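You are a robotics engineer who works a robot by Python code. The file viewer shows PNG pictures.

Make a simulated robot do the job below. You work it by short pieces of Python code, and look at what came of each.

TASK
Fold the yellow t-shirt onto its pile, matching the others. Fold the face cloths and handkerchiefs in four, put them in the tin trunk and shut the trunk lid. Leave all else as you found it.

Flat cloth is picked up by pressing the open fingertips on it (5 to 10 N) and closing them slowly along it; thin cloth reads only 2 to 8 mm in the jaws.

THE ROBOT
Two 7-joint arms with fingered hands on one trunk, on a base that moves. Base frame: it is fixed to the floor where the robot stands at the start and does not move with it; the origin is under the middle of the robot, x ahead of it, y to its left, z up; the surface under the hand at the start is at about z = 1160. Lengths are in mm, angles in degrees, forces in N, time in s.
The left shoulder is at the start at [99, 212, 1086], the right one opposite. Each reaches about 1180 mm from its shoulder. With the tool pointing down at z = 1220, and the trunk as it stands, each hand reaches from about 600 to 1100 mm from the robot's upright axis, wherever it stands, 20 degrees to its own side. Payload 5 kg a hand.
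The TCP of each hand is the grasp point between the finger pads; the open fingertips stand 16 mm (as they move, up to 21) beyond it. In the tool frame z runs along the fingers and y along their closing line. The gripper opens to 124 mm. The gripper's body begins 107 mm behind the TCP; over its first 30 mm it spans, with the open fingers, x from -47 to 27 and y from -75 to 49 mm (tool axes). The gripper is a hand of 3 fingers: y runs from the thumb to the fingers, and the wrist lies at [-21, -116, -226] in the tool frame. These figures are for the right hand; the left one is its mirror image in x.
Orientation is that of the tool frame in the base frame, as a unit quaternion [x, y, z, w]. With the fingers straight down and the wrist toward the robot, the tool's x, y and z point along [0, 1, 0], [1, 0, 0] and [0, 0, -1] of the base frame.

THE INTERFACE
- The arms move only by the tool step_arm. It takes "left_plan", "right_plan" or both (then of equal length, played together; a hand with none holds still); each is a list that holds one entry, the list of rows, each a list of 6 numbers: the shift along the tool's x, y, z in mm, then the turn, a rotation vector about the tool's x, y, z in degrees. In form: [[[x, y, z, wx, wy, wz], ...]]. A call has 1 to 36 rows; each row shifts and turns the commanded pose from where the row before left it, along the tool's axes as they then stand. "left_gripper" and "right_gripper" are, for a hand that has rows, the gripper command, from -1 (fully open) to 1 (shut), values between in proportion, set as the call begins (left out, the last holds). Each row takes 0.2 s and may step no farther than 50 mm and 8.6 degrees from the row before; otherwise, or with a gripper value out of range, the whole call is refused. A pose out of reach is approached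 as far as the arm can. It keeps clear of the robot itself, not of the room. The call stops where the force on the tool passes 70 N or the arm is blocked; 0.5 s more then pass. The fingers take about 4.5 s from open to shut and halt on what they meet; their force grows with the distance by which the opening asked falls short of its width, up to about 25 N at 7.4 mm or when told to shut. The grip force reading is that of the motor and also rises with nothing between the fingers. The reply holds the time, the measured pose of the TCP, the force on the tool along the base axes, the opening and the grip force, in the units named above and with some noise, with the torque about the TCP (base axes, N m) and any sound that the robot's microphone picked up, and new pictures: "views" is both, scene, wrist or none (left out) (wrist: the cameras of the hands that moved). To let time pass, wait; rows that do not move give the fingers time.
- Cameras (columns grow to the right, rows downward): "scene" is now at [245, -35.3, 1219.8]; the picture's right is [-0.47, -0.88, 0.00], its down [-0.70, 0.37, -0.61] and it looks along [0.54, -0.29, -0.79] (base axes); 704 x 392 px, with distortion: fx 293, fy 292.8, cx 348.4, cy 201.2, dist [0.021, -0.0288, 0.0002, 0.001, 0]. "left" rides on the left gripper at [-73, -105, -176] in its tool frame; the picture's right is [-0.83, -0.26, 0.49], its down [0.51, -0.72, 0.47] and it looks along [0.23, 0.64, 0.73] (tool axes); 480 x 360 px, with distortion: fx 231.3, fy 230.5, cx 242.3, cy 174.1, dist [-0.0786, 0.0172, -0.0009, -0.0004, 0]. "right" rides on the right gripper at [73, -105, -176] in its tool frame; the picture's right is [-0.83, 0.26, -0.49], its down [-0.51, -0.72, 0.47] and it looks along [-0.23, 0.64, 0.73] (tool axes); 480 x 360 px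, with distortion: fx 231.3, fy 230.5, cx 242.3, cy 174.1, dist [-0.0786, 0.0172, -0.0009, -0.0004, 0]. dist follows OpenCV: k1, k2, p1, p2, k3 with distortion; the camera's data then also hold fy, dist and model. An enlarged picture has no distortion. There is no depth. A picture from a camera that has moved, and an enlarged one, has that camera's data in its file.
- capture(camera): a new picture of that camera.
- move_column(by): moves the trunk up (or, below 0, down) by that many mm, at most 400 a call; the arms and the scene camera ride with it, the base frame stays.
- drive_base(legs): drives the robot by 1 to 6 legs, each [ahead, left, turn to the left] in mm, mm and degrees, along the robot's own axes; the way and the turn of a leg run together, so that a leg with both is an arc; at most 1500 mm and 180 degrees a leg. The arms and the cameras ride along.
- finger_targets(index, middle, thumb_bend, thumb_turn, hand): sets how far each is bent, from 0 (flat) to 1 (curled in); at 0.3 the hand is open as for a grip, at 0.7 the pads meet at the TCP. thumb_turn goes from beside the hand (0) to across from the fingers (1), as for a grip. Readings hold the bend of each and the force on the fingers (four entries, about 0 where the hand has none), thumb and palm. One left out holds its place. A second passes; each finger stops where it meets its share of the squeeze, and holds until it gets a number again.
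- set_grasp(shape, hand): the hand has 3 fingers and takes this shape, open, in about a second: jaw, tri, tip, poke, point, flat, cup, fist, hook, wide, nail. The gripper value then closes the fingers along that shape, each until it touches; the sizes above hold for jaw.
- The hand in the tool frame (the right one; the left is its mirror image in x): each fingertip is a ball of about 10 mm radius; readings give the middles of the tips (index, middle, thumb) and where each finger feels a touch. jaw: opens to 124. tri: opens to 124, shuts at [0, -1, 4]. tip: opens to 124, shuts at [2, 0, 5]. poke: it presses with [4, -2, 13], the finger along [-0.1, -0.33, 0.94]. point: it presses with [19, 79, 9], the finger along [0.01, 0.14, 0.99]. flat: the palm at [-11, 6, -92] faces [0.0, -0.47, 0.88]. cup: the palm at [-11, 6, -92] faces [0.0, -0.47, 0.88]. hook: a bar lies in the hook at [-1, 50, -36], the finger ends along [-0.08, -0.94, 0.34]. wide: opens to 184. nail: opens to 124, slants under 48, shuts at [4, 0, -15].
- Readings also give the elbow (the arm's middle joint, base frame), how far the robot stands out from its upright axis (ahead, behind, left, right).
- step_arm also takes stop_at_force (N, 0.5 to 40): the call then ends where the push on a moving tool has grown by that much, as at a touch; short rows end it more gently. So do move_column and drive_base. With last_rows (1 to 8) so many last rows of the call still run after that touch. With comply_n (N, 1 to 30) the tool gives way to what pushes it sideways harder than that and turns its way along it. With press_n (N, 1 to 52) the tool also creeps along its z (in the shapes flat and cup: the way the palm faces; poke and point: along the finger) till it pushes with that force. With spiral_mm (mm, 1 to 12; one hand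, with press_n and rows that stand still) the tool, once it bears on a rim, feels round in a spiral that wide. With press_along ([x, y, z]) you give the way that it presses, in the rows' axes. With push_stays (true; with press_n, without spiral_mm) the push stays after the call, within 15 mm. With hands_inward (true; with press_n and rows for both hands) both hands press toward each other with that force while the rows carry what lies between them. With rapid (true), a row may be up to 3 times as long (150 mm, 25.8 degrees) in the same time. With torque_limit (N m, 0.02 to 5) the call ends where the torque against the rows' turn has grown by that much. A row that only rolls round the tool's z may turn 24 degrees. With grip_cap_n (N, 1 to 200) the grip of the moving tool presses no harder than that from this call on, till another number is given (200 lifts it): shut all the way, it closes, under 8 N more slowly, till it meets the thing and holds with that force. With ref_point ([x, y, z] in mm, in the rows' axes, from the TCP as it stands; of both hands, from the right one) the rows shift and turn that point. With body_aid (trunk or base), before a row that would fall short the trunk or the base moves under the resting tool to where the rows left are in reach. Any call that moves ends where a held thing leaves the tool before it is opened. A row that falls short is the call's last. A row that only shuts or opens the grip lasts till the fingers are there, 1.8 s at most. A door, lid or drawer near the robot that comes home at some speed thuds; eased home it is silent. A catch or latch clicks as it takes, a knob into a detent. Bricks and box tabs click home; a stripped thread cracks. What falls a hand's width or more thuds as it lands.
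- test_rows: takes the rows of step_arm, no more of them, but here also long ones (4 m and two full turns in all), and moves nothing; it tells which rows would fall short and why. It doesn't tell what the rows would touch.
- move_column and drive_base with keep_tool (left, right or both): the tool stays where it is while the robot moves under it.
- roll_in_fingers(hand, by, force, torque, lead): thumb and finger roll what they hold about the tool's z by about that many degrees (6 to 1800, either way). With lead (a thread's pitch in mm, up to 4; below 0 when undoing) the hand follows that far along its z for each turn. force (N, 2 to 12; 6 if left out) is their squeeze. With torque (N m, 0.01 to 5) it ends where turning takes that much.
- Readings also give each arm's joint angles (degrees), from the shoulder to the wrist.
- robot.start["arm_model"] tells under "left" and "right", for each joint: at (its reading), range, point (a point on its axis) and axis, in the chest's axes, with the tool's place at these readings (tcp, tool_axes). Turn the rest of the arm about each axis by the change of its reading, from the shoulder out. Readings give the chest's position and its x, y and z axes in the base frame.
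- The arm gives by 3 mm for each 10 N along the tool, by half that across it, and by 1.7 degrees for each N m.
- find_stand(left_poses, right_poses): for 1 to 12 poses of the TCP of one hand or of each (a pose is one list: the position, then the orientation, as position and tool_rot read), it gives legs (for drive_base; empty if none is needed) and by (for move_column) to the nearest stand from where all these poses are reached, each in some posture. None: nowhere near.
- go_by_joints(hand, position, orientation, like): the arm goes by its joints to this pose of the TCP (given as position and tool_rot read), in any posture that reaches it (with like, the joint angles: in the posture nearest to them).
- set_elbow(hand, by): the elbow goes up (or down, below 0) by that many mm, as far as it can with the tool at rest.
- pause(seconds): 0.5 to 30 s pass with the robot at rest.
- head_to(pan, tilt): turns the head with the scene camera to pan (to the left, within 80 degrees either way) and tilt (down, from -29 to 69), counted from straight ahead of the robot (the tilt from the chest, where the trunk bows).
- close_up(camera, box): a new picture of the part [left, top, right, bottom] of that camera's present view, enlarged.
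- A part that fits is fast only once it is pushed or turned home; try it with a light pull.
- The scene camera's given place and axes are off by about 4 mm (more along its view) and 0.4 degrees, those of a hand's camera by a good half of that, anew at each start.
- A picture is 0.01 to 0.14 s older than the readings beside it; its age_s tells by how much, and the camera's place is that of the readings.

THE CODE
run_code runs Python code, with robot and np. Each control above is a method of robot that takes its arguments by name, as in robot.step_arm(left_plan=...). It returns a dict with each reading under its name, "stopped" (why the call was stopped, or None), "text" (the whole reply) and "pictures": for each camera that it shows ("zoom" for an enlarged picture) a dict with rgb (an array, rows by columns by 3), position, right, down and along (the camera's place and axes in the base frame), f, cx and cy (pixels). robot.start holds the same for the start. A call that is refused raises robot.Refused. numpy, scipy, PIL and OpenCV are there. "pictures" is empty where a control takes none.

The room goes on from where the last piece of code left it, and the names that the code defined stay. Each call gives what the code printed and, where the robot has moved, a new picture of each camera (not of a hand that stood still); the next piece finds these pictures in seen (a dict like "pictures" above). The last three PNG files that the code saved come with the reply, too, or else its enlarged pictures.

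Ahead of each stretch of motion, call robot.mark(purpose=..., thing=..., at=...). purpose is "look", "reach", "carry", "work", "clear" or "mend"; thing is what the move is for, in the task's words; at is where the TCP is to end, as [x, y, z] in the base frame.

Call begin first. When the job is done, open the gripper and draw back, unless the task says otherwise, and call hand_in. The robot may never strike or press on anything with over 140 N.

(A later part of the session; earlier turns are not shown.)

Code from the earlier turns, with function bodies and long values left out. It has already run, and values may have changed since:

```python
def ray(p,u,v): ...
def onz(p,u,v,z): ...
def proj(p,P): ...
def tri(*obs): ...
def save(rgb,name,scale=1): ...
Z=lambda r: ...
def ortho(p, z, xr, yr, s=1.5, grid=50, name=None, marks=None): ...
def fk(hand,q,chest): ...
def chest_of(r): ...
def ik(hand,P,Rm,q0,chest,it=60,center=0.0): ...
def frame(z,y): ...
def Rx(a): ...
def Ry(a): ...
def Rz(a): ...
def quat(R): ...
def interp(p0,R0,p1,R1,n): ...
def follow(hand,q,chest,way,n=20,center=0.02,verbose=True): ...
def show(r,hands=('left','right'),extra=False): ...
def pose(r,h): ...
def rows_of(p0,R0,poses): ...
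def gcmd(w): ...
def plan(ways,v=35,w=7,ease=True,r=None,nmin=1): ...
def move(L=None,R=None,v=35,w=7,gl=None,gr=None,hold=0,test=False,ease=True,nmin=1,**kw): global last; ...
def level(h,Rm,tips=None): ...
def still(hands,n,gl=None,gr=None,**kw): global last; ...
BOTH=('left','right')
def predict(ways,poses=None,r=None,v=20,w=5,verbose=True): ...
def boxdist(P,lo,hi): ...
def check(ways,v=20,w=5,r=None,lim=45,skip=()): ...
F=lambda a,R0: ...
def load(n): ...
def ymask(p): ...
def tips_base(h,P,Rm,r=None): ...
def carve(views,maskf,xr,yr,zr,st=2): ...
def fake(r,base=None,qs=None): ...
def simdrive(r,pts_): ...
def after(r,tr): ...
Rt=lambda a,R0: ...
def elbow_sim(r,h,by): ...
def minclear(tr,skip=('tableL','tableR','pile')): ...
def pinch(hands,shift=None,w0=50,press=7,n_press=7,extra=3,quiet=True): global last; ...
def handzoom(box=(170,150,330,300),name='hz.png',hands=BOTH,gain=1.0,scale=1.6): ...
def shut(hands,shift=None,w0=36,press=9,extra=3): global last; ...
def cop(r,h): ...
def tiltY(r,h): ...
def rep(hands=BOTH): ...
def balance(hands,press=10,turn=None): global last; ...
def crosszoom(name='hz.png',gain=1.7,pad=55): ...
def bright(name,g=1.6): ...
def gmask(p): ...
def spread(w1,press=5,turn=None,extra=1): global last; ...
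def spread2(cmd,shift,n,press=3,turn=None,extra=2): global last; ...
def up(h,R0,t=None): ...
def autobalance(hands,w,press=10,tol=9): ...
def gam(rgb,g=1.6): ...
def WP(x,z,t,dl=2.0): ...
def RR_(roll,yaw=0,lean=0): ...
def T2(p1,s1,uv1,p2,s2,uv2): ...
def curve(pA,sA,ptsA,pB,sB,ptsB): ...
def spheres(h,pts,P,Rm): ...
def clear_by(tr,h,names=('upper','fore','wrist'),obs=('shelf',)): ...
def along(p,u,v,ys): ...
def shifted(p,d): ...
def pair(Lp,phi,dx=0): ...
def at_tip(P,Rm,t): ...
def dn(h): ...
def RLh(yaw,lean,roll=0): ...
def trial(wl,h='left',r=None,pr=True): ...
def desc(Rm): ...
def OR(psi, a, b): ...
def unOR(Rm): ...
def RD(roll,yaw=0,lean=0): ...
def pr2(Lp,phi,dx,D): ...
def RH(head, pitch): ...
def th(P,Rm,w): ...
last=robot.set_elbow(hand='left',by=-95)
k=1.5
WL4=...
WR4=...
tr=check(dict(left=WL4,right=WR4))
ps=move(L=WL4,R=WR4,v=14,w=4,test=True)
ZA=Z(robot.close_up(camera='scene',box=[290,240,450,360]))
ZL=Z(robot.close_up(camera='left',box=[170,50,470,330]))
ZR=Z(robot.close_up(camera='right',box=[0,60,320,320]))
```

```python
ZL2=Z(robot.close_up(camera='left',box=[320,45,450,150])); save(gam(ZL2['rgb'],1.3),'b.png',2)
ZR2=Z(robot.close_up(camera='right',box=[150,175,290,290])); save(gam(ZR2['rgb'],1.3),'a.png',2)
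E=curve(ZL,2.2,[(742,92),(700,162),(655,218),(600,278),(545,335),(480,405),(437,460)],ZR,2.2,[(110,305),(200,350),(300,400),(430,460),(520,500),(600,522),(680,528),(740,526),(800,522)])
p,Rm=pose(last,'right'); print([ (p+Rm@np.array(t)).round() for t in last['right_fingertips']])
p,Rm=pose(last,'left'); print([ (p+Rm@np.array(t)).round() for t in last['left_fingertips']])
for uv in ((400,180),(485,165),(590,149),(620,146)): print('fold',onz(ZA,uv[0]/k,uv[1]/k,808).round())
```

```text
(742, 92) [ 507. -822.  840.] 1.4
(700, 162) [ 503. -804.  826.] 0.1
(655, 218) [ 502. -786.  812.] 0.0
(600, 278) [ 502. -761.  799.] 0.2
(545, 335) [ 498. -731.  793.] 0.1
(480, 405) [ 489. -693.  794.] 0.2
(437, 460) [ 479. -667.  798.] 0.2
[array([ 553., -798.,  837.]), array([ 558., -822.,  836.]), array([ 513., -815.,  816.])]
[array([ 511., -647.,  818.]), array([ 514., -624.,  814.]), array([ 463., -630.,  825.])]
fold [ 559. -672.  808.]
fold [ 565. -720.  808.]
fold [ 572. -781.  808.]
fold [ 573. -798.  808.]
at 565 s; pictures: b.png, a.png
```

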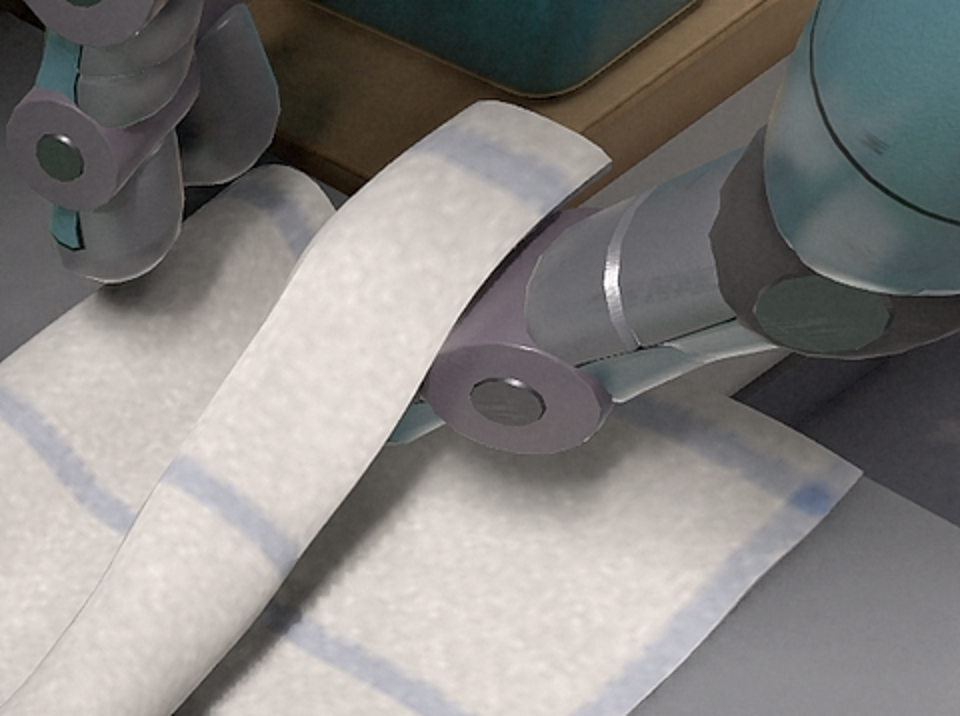

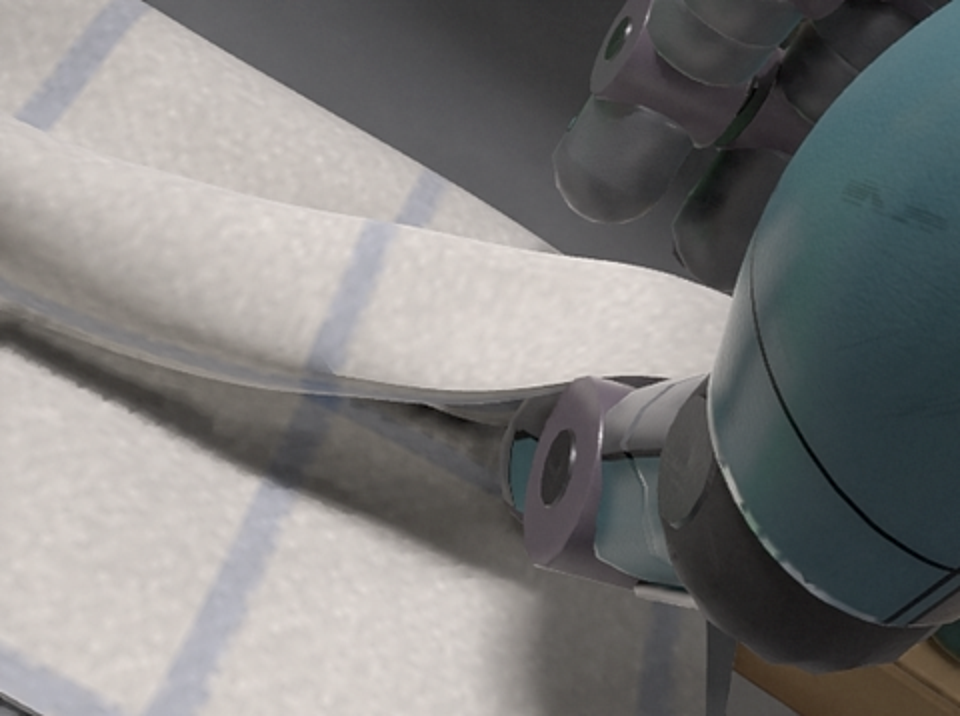

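```python
Rr=RD(3,10,38)
W=[((516,-817,840),Rr)]
tr=check(dict(right=W),lim=70); r1=after(last,tr)
W2_=[((528,-815,858),RD(3,10,40)),((545,-813,872),RD(3,10,36))]
tr2=check(dict(right=W2_),r=r1,lim=70)
if min(clear_by(tr,'right',obs=('chair',)),clear_by(tr2,'right',obs=('chair',)))>25:
    robot.mark(purpose='mend',thing='white handkerchief',at=[545,-813,872])
    move(R=W,v=5,w=3,gr=1,hold=5); show(last,['right'])
    move(R=W2_,v=8,w=3,hold=3); show(last,['right'])
    ZA=Z(robot.close_up(camera='scene',box=[290,240,450,360])); save(gam(ZA['rgb'],1.1),'c.png',1.5)
    ZL=Z(robot.close_up(camera='left',box=[190,10,480,320])); save(gam(ZL['rgb'],1.2),'b.png',2.4)
    ZR=Z(robot.close_up(camera='right',box=[0,90,320,350])); save(gam(ZR['rgb'],1.2),'a.png',2.2)
```

```text
right 4 rows; end q [  2.  50. -39. 125. -47. -39.  86.] elb [   12. -1218.  1034.] err 0.0 minmargin J4 19 | near: {'tableR': (9, 'thumbtip', 0), 'trF': (53, 'knuckle', 1), 'trL': (53, 'knuckle', 2)}
  arm-arm (106, 'cam', 'cam', 0)
right 4 rows; end q [  9.  51. -41. 127. -35. -42.  79.] elb [   52. -1226.  1043.] err 0.0 minmargin J4 17 | near: {'tableR': (19, 'thumbtip', 0), 'chair': (69, 'fore', 0), 'trF': (56, 'fingers', 1), 'trL': (55, 'knuckle', 0)}
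  arm-arm (91, 'cam', 'cam', 3)
t 567.3 stopped: None
  right pos [515.3, -816.2, 840.7] F [-0.1, 0.3, -0.4] w 0.0 gf 25.0 ff [0.1, 0.0, 0.0, 0.1, 0.0, 0.0]
     q [2.1, 49.8, -39.4, 124.9, -47.2, -39.1, 86.3] elb [13.0, -1218.9, 1034.1] tips [[11.2, 2.9, 4.6], [-17.1, 2.4, 5.1], [-0.3, -6.6, 3.3]]
   left_mean force : [0.31, -0.09, -0.23]
   right_mean force : [-0.15, 0.42, -0.22]
   right joints allow a turn about the tool's z of : [100.0, -110.0]
   stops so far : 2
t 569.4 stopped: None
  right pos [545.3, -813.2, 871.7] F [-0.1, 0.8, -0.2] w 0.0 gf 25.5 ff [0.1, 0.0, 0.1, 0.0, 0.0, 0.0]
     q [9.1, 51.5, -41.2, 126.9, -34.5, -42.3, 78.9] elb [53.2, -1227.0, 1043.0] tips [[11.2, 2.9, 4.6], [-17.1, 2.4, 5.1], [-2.3, -7.2, 2.5]]
   left_mean force : [0.31, -0.09, -0.23]
   right_mean force : [-0.14, 0.53, -0.35]
   right joints allow a turn about the tool's z of : [110.0, -100.0]
   stops so far : 2
at 569 s; pictures: scene, right, c.png, b.png, a.png
```

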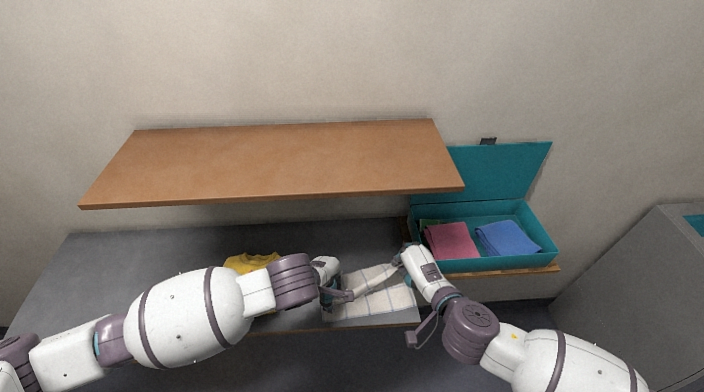

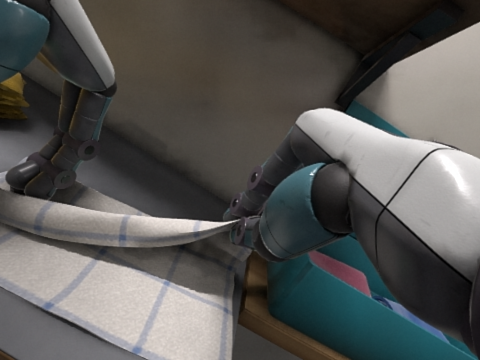

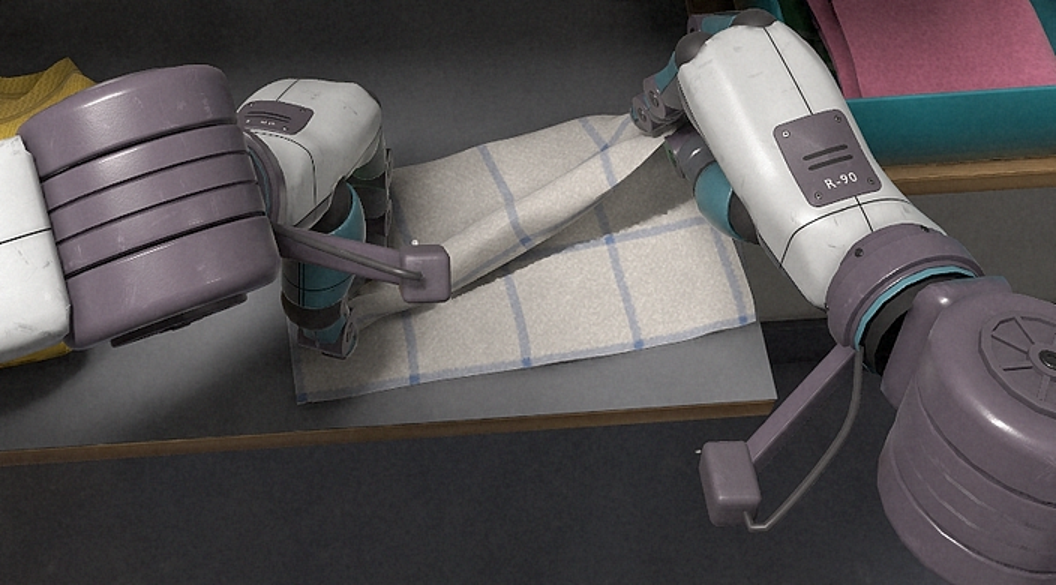

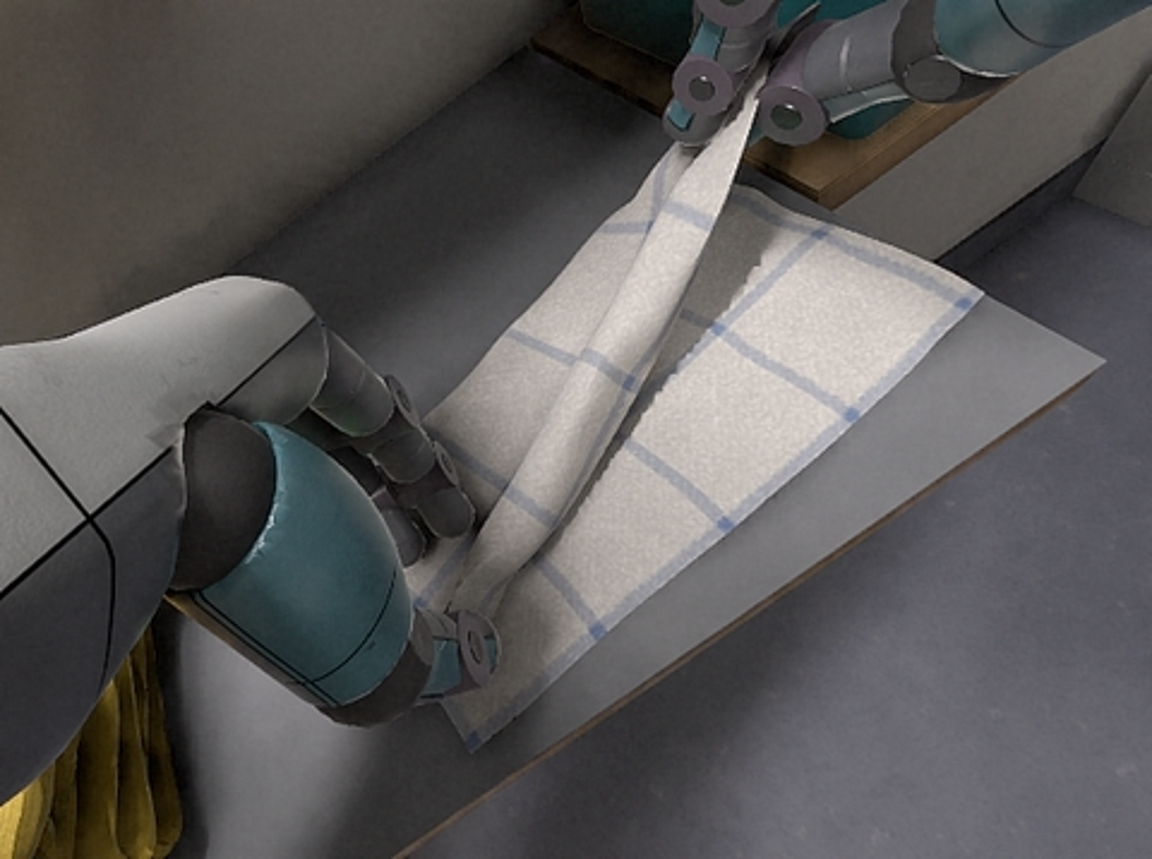

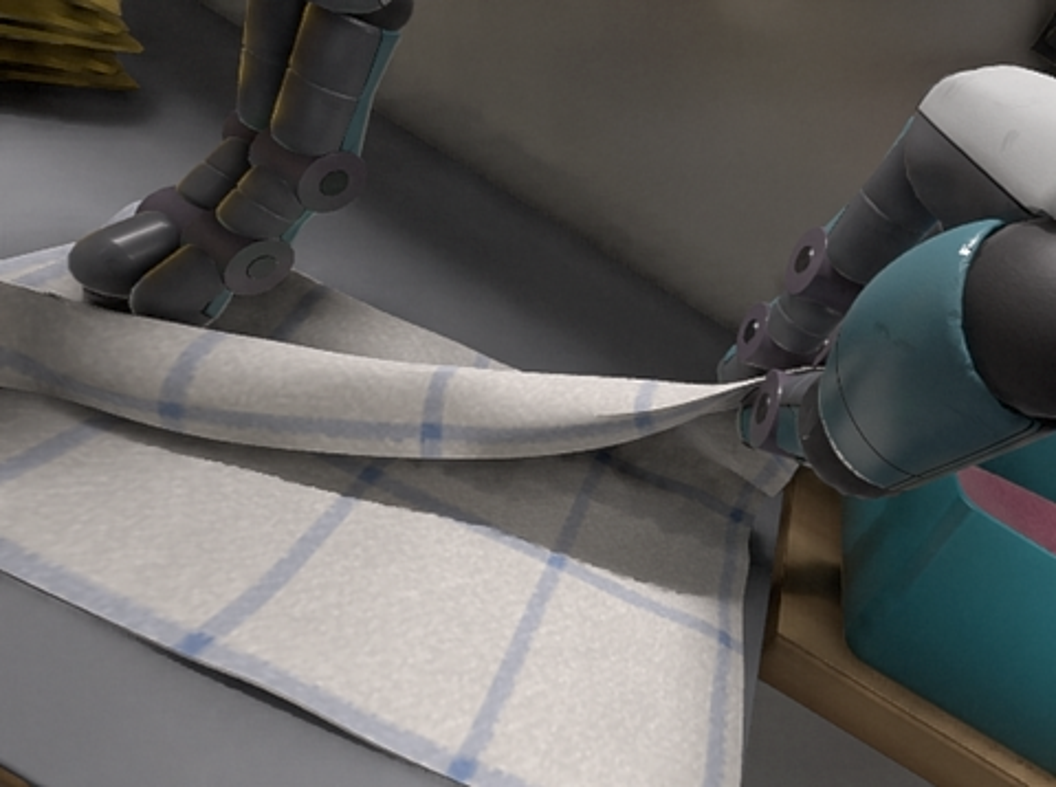

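```python
print('s4 mid',T2(ZL,2.4,(628,383),ZR,2.2,(431,432)),'s4 left',T2(ZL,2.4,(556,520),ZR,2.2,(172,410)),'s3 right',T2(ZL,2.4,(650,227),ZA,1.5,(605,147)))
for uv in ((650,380),(600,470),(560,525),(500,590)): print(uv,[onz(ZL,uv[0]/2.4,uv[1]/2.4,z).round().tolist() for z in (805,820)])
Eg=curve(ZA,1.5,[(640,160),(600,200),(560,228),(528,246),(490,268),(455,290)],ZR,2.2,[(0,385),(90,408),(170,425),(300,450),(430,458),(550,455),(640,435),(720,405),(760,380)])
ZS=Z(robot.close_up(camera='scene',box=[318,255,408,325])); save(gam(ZS['rgb'],1.1),'c.png',1.6)
ZL2=Z(robot.close_up(camera='left',box=[200,180,340,300])); save(gam(ZL2['rgb'],1.6),'b.png',2)
```

```text
s4 mid (array([ 510., -733.,  820.]), 1.7) s4 left (array([ 486., -679.,  807.]), 2.5) s3 right (array([ 564., -787.,  825.]), 0.4)
(650, 380) [[515.0, -746.0, 805.0], [507.0, -741.0, 820.0]]
(600, 470) [[496.0, -706.0, 805.0], [489.0, -704.0, 820.0]]
(560, 525) [[487.0, -681.0, 805.0], [481.0, -680.0, 820.0]]
(500, 590) [[479.0, -648.0, 805.0], [474.0, -650.0, 820.0]]
(640, 160) [ 535. -798.  858.] 0.2
(600, 200) [ 525. -777.  836.] 0.2
(560, 228) [ 518. -756.  821.] 0.3
(528, 246) [ 514. -739.  811.] 0.2
(490, 268) [ 506. -718.  804.] 0.4
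(455, 290) [ 497. -699.  799.] 0.2
at 569 s; pictures: c.png, b.png
```

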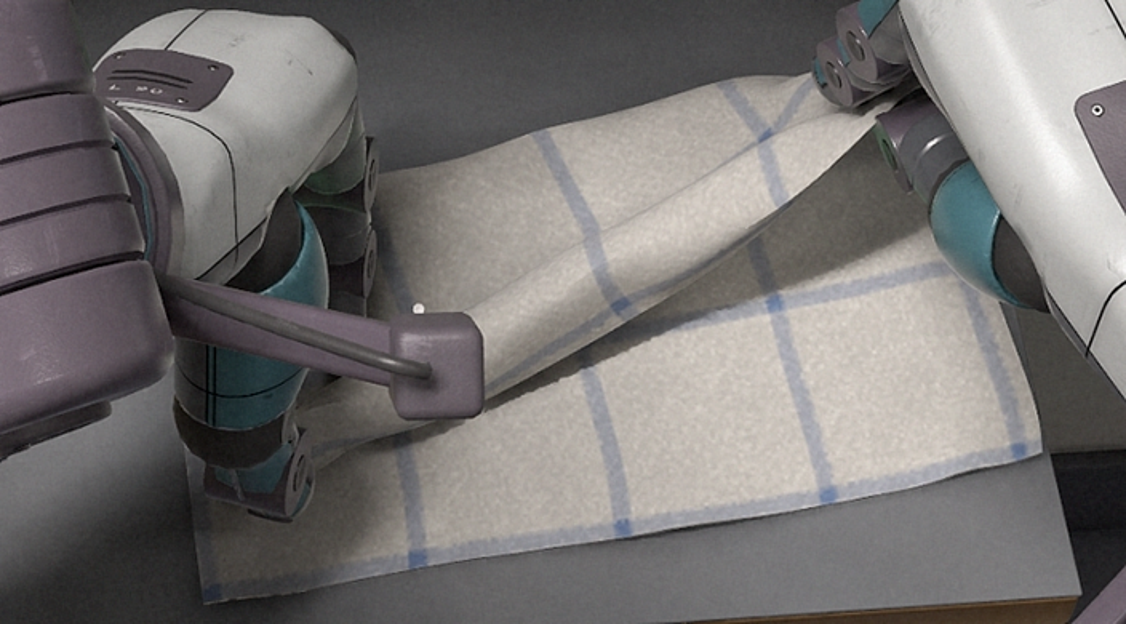

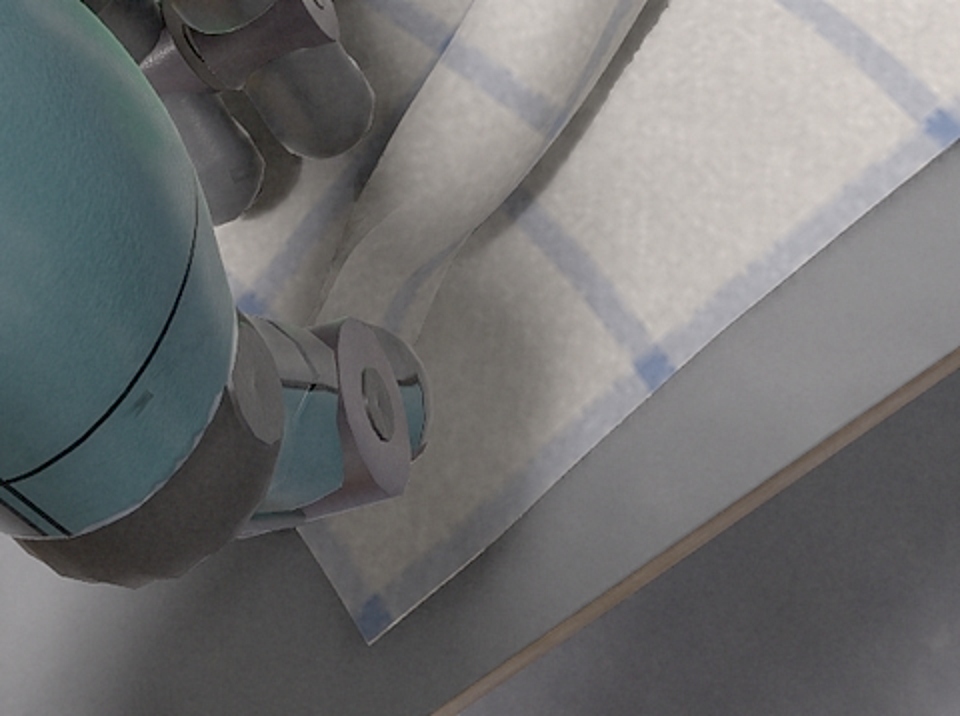

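```python
for nm,uv in (('e',(465,240)),('e',(440,290)),('e',(420,350)),('s4',(440,265)),('s4',(395,320)),('s3l',(250,305)),('nl',(370,643)),('ledge',(300,530))): print(nm,onz(ZL2,uv[0]/2,uv[1]/2,805).round(),onz(ZL2,uv[0]/2,uv[1]/2,812).round())
p,Rm=pose(last,'left'); print(p,unOR(Rm))
ZR3=Z(robot.close_up(camera='right',box=[0,150,100,260])); save(gam(ZR3['rgb'],1.6),'a.png',1.6)
ZS=Z(robot.close_up(camera='scene',box=[312,290,352,328])); save(gam(ZS['rgb'],1.6),'c.png',1.2)
```

```text
e [ 481. -656.  805.] [ 478. -656.  812.]
e [ 476. -647.  805.] [ 474. -648.  812.]
e [ 470. -639.  805.] [ 468. -640.  812.]
s4 [ 480. -650.  805.] [ 477. -650.  812.]
s4 [ 477. -638.  805.] [ 474. -639.  812.]
s3l [ 494. -618.  805.] [ 491. -619.  812.]
nl [ 438. -610.  805.] [ 436. -612.  812.]
ledge [ 457. -608.  805.] [ 455. -610.  812.]
[ 488.6 -634.2  824.3] (-10, -8, 5)
at 569 s; pictures: a.png, c.png
```

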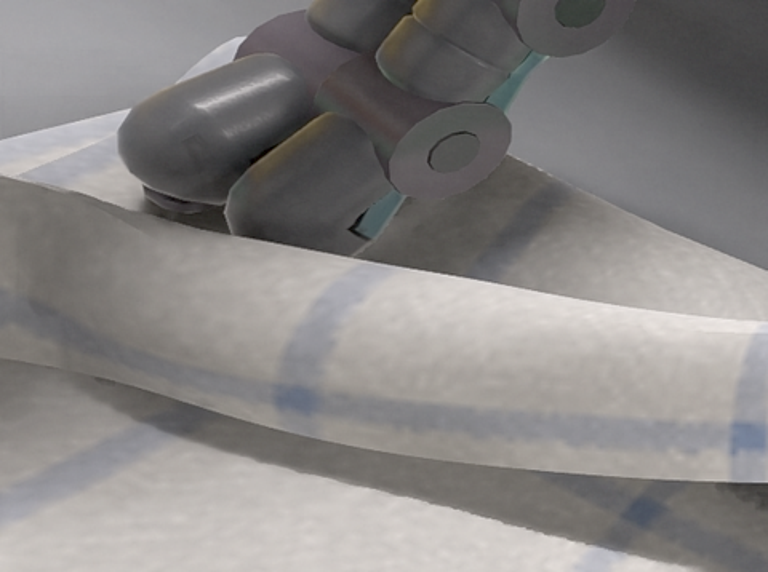

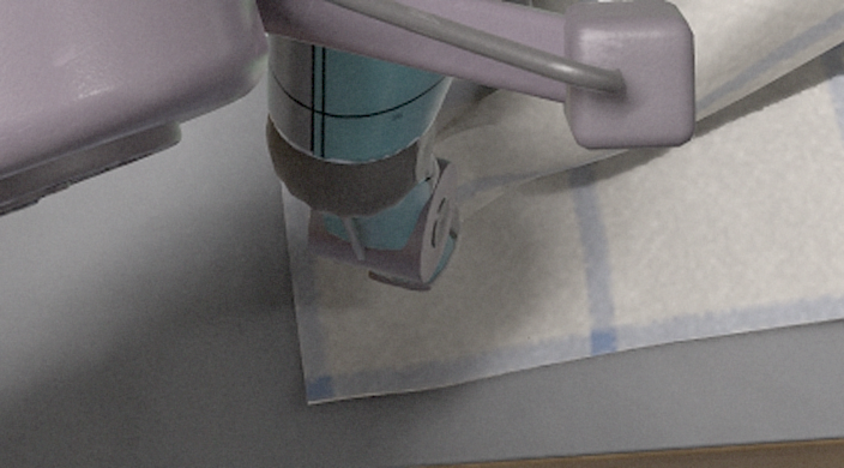

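```python
Rl=OR(-10,13,2); ball=np.array([467,-629,817.]); Pl=ball-Rl@np.array([0.2,-25.5,2.6]); print(Pl.round())
tr=check(dict(left=[(Pl,Rl)]))
robot.mark(purpose='mend',thing='white handkerchief',at=[509,-828,836])
move(L=[(Pl,Rl)],v=6,w=6)
still(['left'],6,press_n=6,push_stays=True); rep(['left'])
W=[((543,-819,860),RD(3,10,38)),((525,-825,850),RD(2,9,40)),((509,-828,838),RD(1,8,40))]
tr=check(dict(right=W),lim=60)
move(R=W,v=6,w=3,hold=2); show(last)
ZA=Z(robot.close_up(camera='scene',box=[290,240,450,360])); save(gam(ZA['rgb'],1.1),'c.png',1.5)
ZL=Z(robot.close_up(camera='left',box=[190,30,480,320])); save(gam(ZL['rgb'],1.2),'b.png',2.4)
ZR=Z(robot.close_up(camera='right',box=[0,70,320,330])); save(gam(ZR['rgb'],1.2),'a.png',2.2)
```

```text
[ 491. -633.  825.]
left 6 rows; end q [ 42.  41. -78. 127. -10. -76.  75.] elb [ 230. -154. 1033.] err 0.0 minmargin J4 17 | near: {'tableR': (7, 'fingers', 0)}
  arm-arm (56, 'cam', 'cam', 5)
[('left', 'cop', [-7.7, -34.2, 7.4], 'tilt 12.76', 'z', 822.5, 'ff', [0.1, 0.0, 0.0, 0.0, 6.2])]
right 4 rows; end q [ -1.  48. -37. 125. -52. -41.  87.] elb [   -9. -1208.  1026.] err 0.0 minmargin J4 19 | near: {'tableR': (10, 'thumbtip', 3), 'chair': (51, 'fore', 3), 'trF': (46, 'fingers', 2), 'trL': (45, 'fingers', 2)}
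  arm-arm (63, 'cam', 'cam', 0)
t 575.4 stopped: None
  left pos [491.7, -633.4, 822.4] F [-0.8, 1.5, 5.1] w 29.6 gf 0.1 ff [0.0, 0.0, 0.1, 0.0, 4.2, 0.1]
     q [42.6, 41.0, -78.6, 126.5, -9.7, -75.7, 75.2] elb [232.9, -154.9, 1034.9] tips [[-8.2, 25.2, 4.4], [15.4, 24.3, 5.5], [0.2, -25.8, 3.6]]
  right pos [509.8, -828.3, 838.3] F [-0.4, 0.5, -0.3] w 0.0 gf 25.0 ff [0.1, 0.0, 0.0, 0.0, 0.0, 0.0]
     q [-1.0, 48.0, -37.5, 124.8, -52.5, -41.5, 87.5] elb [-6.0, -1208.9, 1026.2] tips [[11.2, 2.9, 4.6], [-17.1, 2.4, 5.1], [-2.3, -7.2, 2.5]]
   left_mean force : [-0.81, 1.39, 5.08]
   left_still pressing with : 6
   left_touch : [None, None, [-4.9, -30.9, 16.2]]
   right_mean force : [-0.22, 0.33, -0.29]
   right joints allow a turn about the tool's z of : [90.0, -110.0]
   stops so far : 2
at 575 s; pictures: scene, right, left, c.png, b.png, a.png
```

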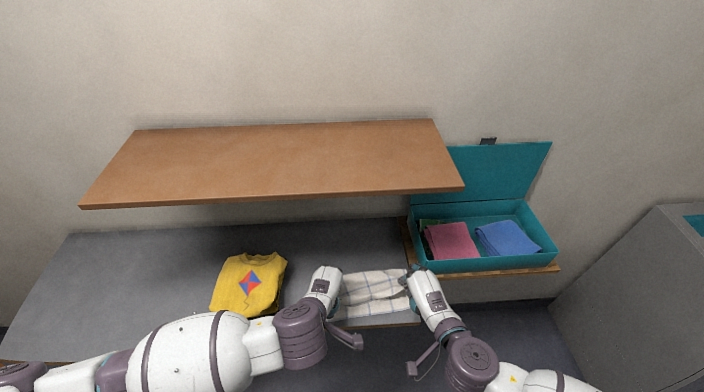

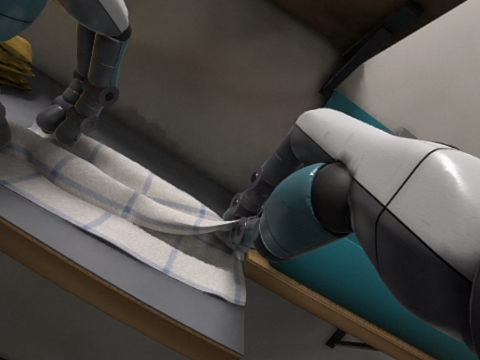

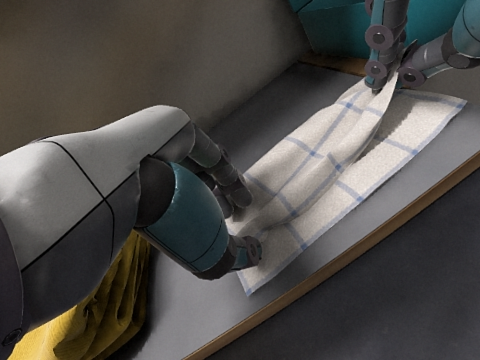

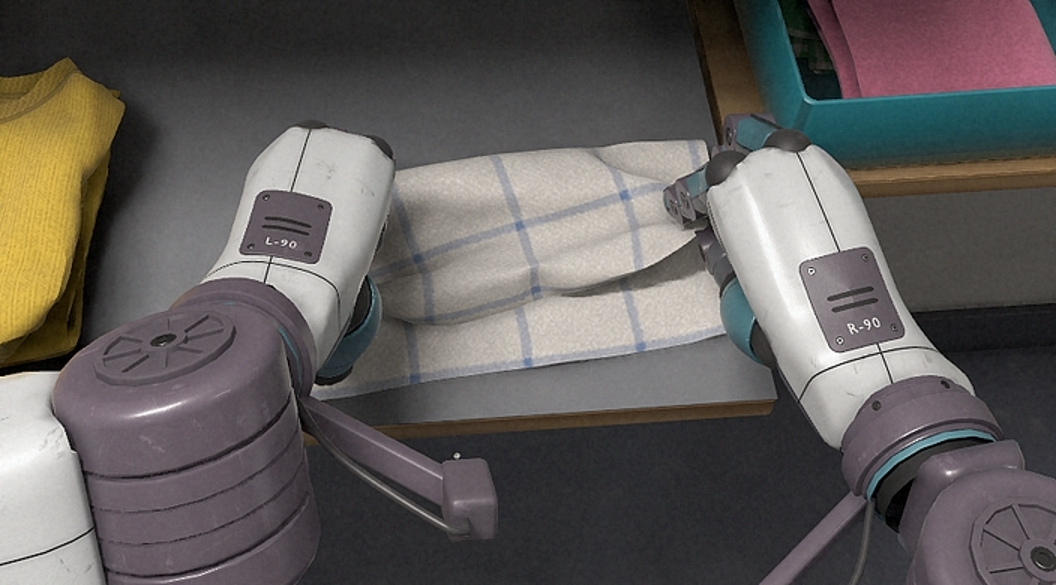

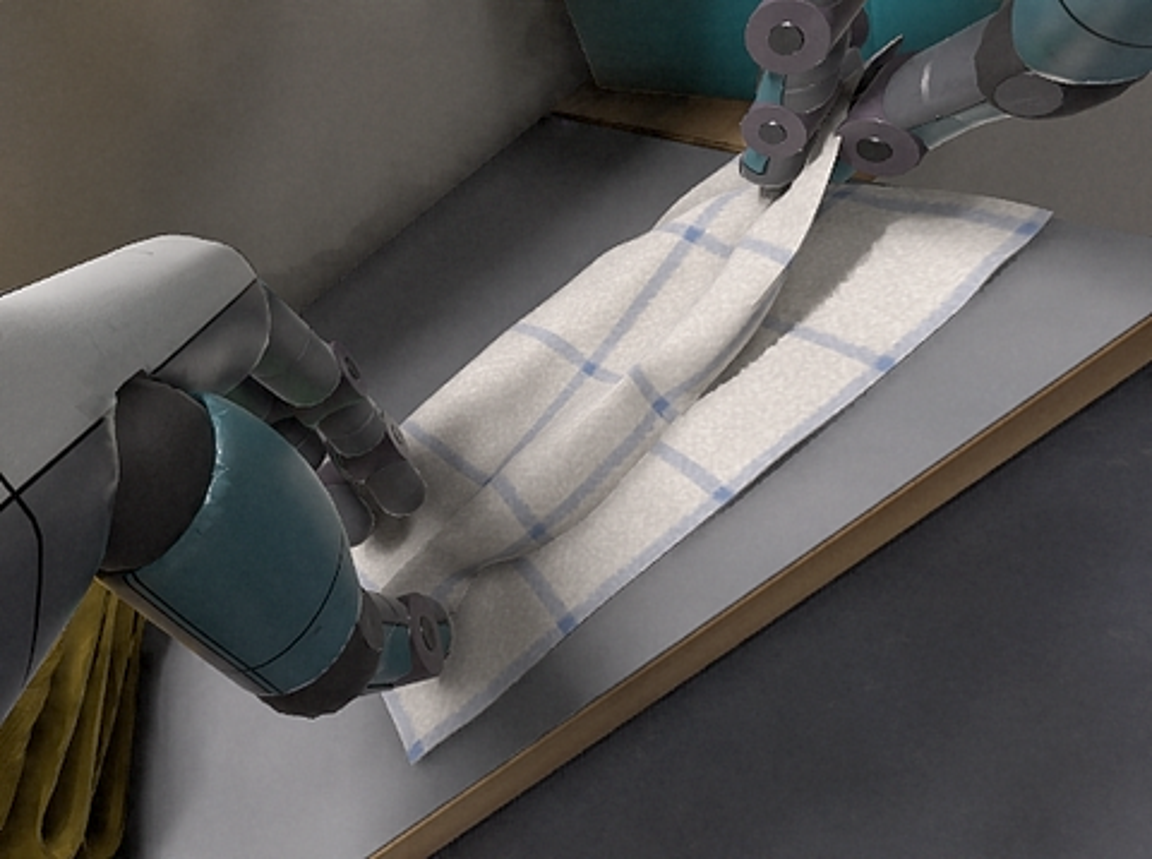

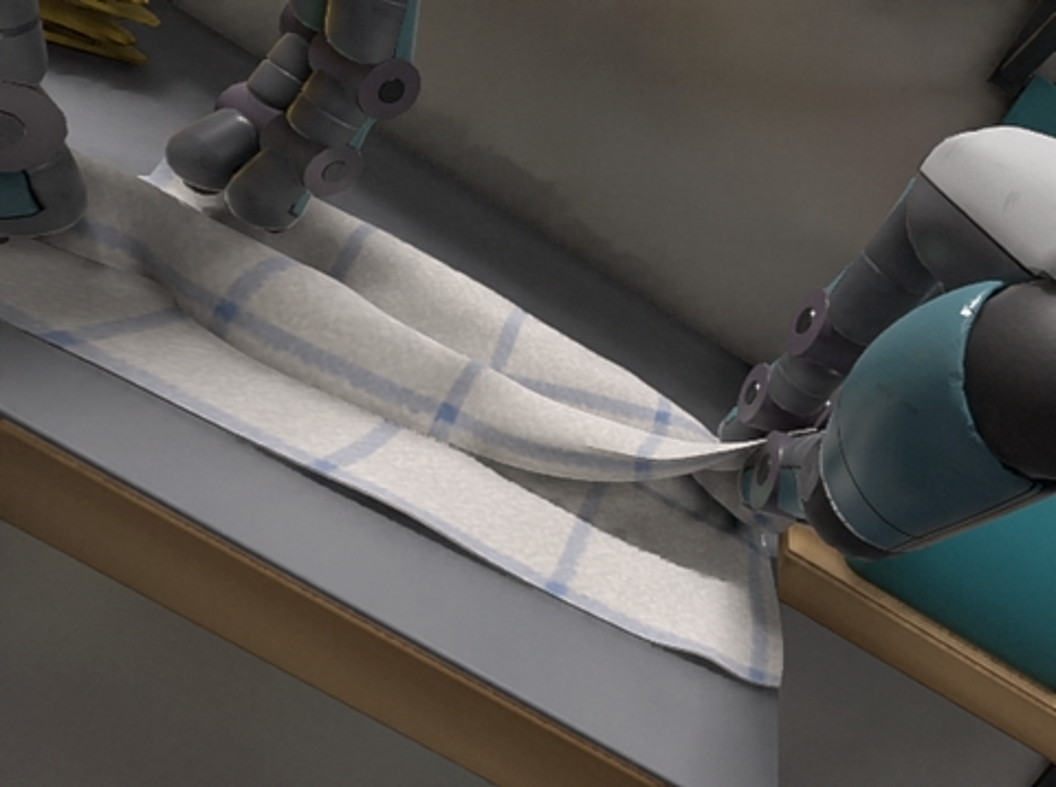

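```python
for uv in ((400,170),(500,154),(600,147),(700,140)): print('fold',onz(ZA,uv[0]/k,uv[1]/k,808).round())
print('s3',T2(ZA,1.5,(417,258),ZL,2.4,(487,482)),T2(ZA,1.5,(520,226),ZL,2.4,(590,368)),T2(ZA,1.5,(625,195),ZL,2.4,(692,234)))
print('s4',T2(ZA,1.5,(536,291),ZL,2.4,(661,406)),T2(ZR,2.2,(226,312),ZL,2.4,(538,532)))
print('s0',[onz(ZA,u/k,v/k,802).round() for u,v in ((414,379),(527,361),(640,345))], 'corner in hand',T2(ZL,2.4,(900,37),ZR,2.2,(800,438)))
```

```text
fold [ 565. -672.  808.]
fold [ 572. -730.  808.]
fold [ 573. -787.  808.]
fold [ 574. -845.  808.]
s3 (array([ 514., -677.,  803.]), 2.5) (array([ 531., -735.,  801.]), 1.8) (array([ 537., -793.,  818.]), 1.2)
s4 (array([ 494., -740.,  800.]), 1.6) (array([ 477., -678.,  804.]), 1.5)
s0 [array([ 449., -674.,  802.]), array([ 455., -732.,  802.]), array([ 460., -792.,  802.])] corner in hand (array([ 487., -831.,  860.]), 7.4)
at 575 s; pictures: none, as the robot has not moved
```

```python
robot.mark(purpose='clear',thing='white handkerchief',at=[452,-830,850])
Rr=RD(1,8,41)
W=[((480,-831,833),Rr),((455,-833,836),Rr),((445,-828,865),RD(1,12,32))]
r1=after(last,predict(dict(right=[((505,-829,834),Rr)]))); tr=check(dict(right=W),r=r1,lim=70)
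move(R=[((505,-829,834),Rr)],v=3,w=3,gr=gcmd(16),nmin=4)
if clear_by(tr,'right',obs=('chair',))>15:
    move(R=W,v=[7,8,14],w=4,hold=1); show(last)
    ZA=Z(robot.close_up(camera='scene',box=[290,240,450,360])); save(gam(ZA['rgb'],1.1),'c.png',1.5)
    ZL=Z(robot.close_up(camera='left',box=[190,30,480,320])); save(gam(ZL['rgb'],1.2),'b.png',2.4)
    ZR=Z(robot.close_up(camera='right',box=[0,70,320,330])); save(gam(ZR['rgb'],1.2),'a.png',2.2)
```

```text
right 6 rows; end q [ -4.  57. -38. 135. -40. -45.  80.] elb [   -9. -1256.  1082.] err 0.0 minmargin J4 9 | near: {'tableR': (5, 'thumbtip', 1), 'chair': (47, 'fore', 0), 'trF': (52, 'knuckle', 0), 'trL': (50, 'knuckle', 0)}
  arm-arm (89, 'cam', 'cam', 0)
t 579.5 stopped: None
  left pos [490.8, -633.7, 822.4] F [-0.1, 1.0, 4.7] w 28.3 gf 0.1 ff [0.0, 0.1, 0.0, 0.0, 4.0, 0.0]
     q [42.5, 41.0, -78.5, 126.6, -9.7, -75.8, 75.1] elb [233.1, -155.0, 1034.0] tips [[-8.2, 25.2, 4.4], [15.4, 24.3, 5.5], [-0.5, -25.4, 4.4]]
  right pos [445.7, -828.3, 864.7] F [0.1, 0.3, -0.3] w 17.7 gf 0.0 ff [0.0, 0.1, 0.0, 0.0, 0.0, 0.0]
     q [-3.5, 56.9, -38.7, 135.1, -39.2, -45.5, 80.2] elb [-6.0, -1256.0, 1082.9] tips [[8.3, 18.3, 5.0], [-15.3, 17.9, 3.6], [0.1, -19.2, 2.5]]
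   left_still pressing with : 6
   left_touch : [None, None, [-3.4, -30.0, 16.1]]
   right joints allow a turn about the tool's z of : [100.0, -100.0]
   stops so far : 2
at 580 s; pictures: scene, right, c.png, b.png, a.png
```

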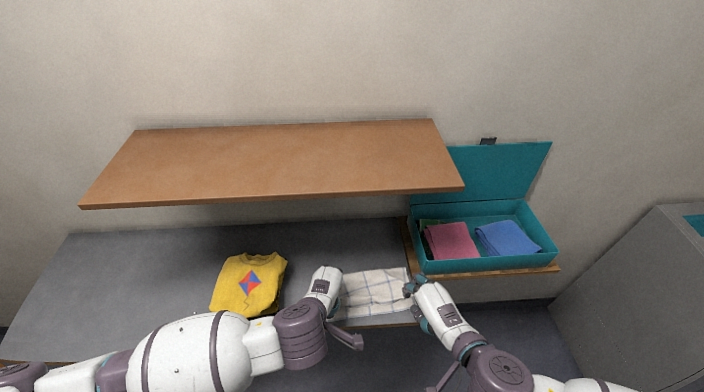

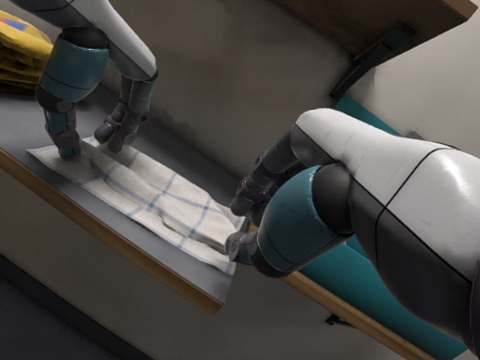

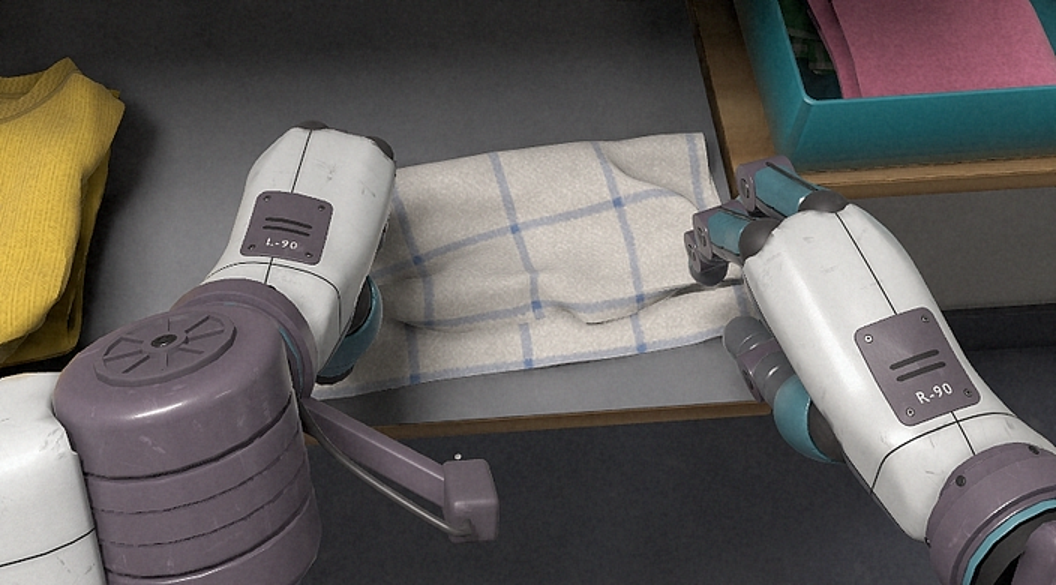

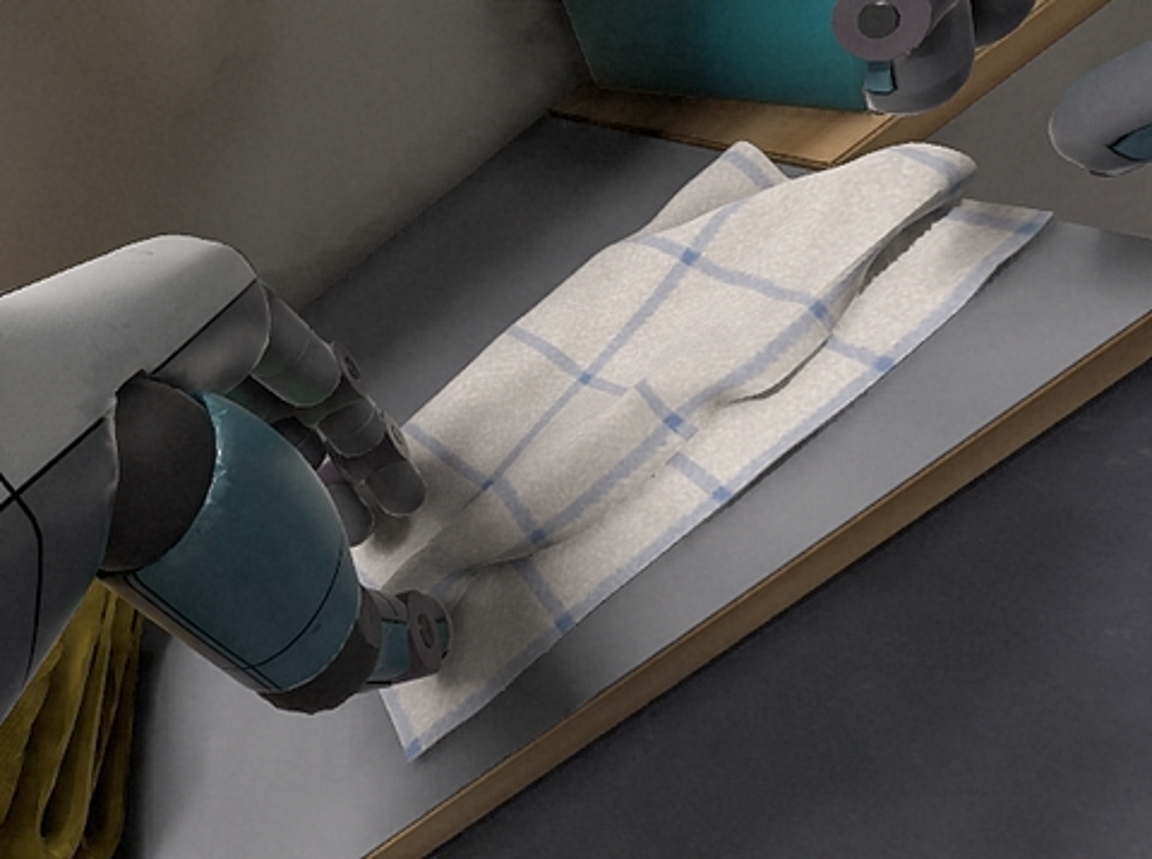

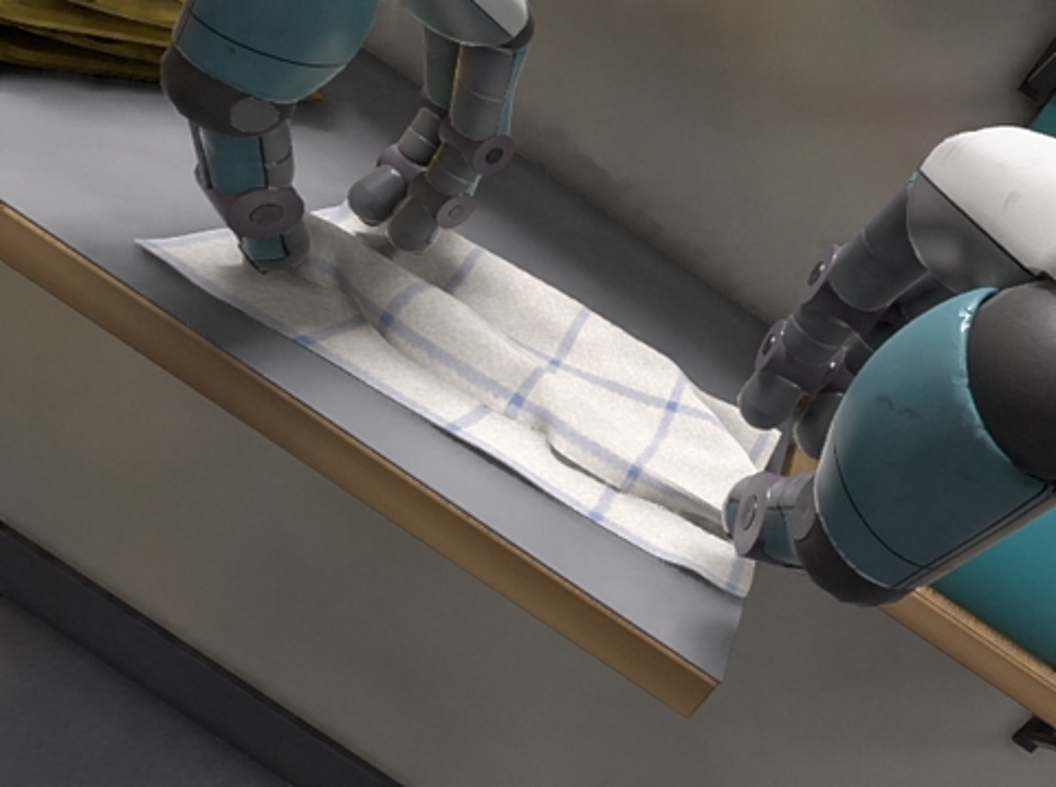

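```python
WL=[((490,-632,858),OR(-12,11,4)),((470,-590,915),OR(-20,4,10)),((445,-530,945),OR(-30,-2,14))]
WR=[((462,-800,884),RD(1,36,20)),((484,-756,876),RR_(0,-22,9)),((503,-729,846),RR_(0,7,1))]
tr=check(dict(left=WL,right=WR))
if minclear(tr)>15:
    robot.mark(purpose='reach',thing='white handkerchief',at=[505,-727,816])
    move(L=WL,R=WR,v=22,w=7.5,gr=gcmd(44),hold=1); show(last)
    ZA=Z(robot.close_up(camera='scene',box=[290,240,450,360])); save(gam(ZA['rgb'],1.1),'c.png',1.5)
    ZL=Z(robot.close_up(camera='left',box=[250,60,480,300])); save(gam(ZL['rgb'],1.2),'b.png',2.4)
```

```text
left 20 rows; end q [ 55.  69. -74. 138.  35. -44.  54.] elb [ 173.   -7. 1220.] err 0.0 minmargin J4 6 | near: {'tableR': (10, 'thumbtip', 0)}
right 20 rows; end q [ 70.  51. -88. 112.  88. -47. -45.] elb [  322. -1212.  1188.] err 0.0 minmargin J4 8 | near: {'shelf': (2, 'fore', 19), 'tableR': (31, 'fingers', 19)}
  arm-arm (74, 'fingers', 'knuckle', 12)
at 580 s; pictures: none, as the robot has not moved
```

```python
WR=[((455,-815,874),RD(1,24,26)),((466,-796,876),RD(1,38,18)),((478,-776,874),RD(0,52,10))]
tr=check(dict(left=WL,right=WR))
if minclear(tr)>15:
    robot.mark(purpose='reach',thing='white handkerchief',at=[505,-727,816])
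    move(L=WL,R=WR,v=24,w=7.5,gr=gcmd(44)); show(last)
    ZA=Z(robot.close_up(camera='scene',box=[290,240,450,360])); save(gam(ZA['rgb'],1.1),'c.png',1.5)
    ZR=Z(robot.close_up(camera='right',box=[90,100,330,360])); save(gam(ZR['rgb'],1.1),'a.png',2.4)
    WA=[((494,-745,858),RR_(0,-14,6)),((505,-727,824),RR_(0,7,0))]
    for by in (0,-40,-70):
        r0=elbow_sim(last,'right',by) if by else last; print(by); tr=check(dict(right=WA),r=r0)
```

```text
left 11 rows; end q [ 55.  69. -74. 138.  35. -44.  54.] elb [ 172.   -7. 1220.] err 0.0 minmargin J4 6 | near: {'tableR': (13, 'thumbtip', 0)}
right 11 rows; end q [ 49.  65. -73. 129.  37. -34.  23.] elb [  190. -1285.  1182.] err 0.0 minmargin J4 9 | near: {'tableR': (43, 'thumbtip', 0)}
  arm-arm (100, 'cam', 'cam', 0)
t 581.8 stopped: None
  left pos [444.8, -530.4, 943.1] F [0.1, 0.0, -0.3] w 28.1 gf 0.0 ff [0.0, 0.1, 0.1, 0.0, 0.0, 0.1]
     q [53.1, 69.3, -73.0, 138.7, 32.8, -44.1, 54.7] elb [168.9, -6.9, 1215.9] tips [[-8.2, 25.2, 4.4], [15.4, 24.3, 5.5], [-0.1, -26.7, 4.0]]
  right pos [477.8, -776.4, 874.0] F [0.2, 0.3, -0.3] w 43.7 gf 0.1 ff [0.0, 0.0, 0.0, 0.0, 0.0, 0.0]
     q [48.3, 64.9, -72.2, 128.9, 37.1, -34.5, 21.9] elb [189.1, -1284.9, 1179.0] tips [[9.3, 31.3, 5.0], [-14.4, 32.8, 4.2], [0.5, -32.8, 2.8]]
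   left joints allow a turn about the tool's z of : [230.0, -110.0]
   right joints allow a turn about the tool's z of : [120.0, -240.0]
   stops so far : 2
0
right 11 rows; end q [ 69.  49. -89. 109.  89. -46. -47.] elb [  325. -1205.  1178.] err 0.0 minmargin J4 15 | near: {'shelf': (8, 'fore', 10), 'tableR': (9, 'fingers', 10)}
  arm-arm (122, 'fingers', 'knuckle', 7)
-40
right 11 rows; end q [ 56.  48. -72. 109.  83. -55. -48.] elb [  290. -1198.  1122.] err 0.0 minmargin J4 15 | near: {'shelf': (20, 'wrist', 7), 'tableR': (9, 'fingers', 10)}
  arm-arm (122, 'fingers', 'knuckle', 7)
-70
right 11 rows; end q [ 50.  46. -64. 109.  81. -61. -49.] elb [  271. -1188.  1091.] err 0.0 minmargin J4 15 | near: {'shelf': (20, 'wrist', 7), 'tableR': (9, 'fingers', 10)}
  arm-arm (122, 'fingers', 'knuckle', 7)
at 582 s; pictures: scene, right, left, c.png, a.png
```

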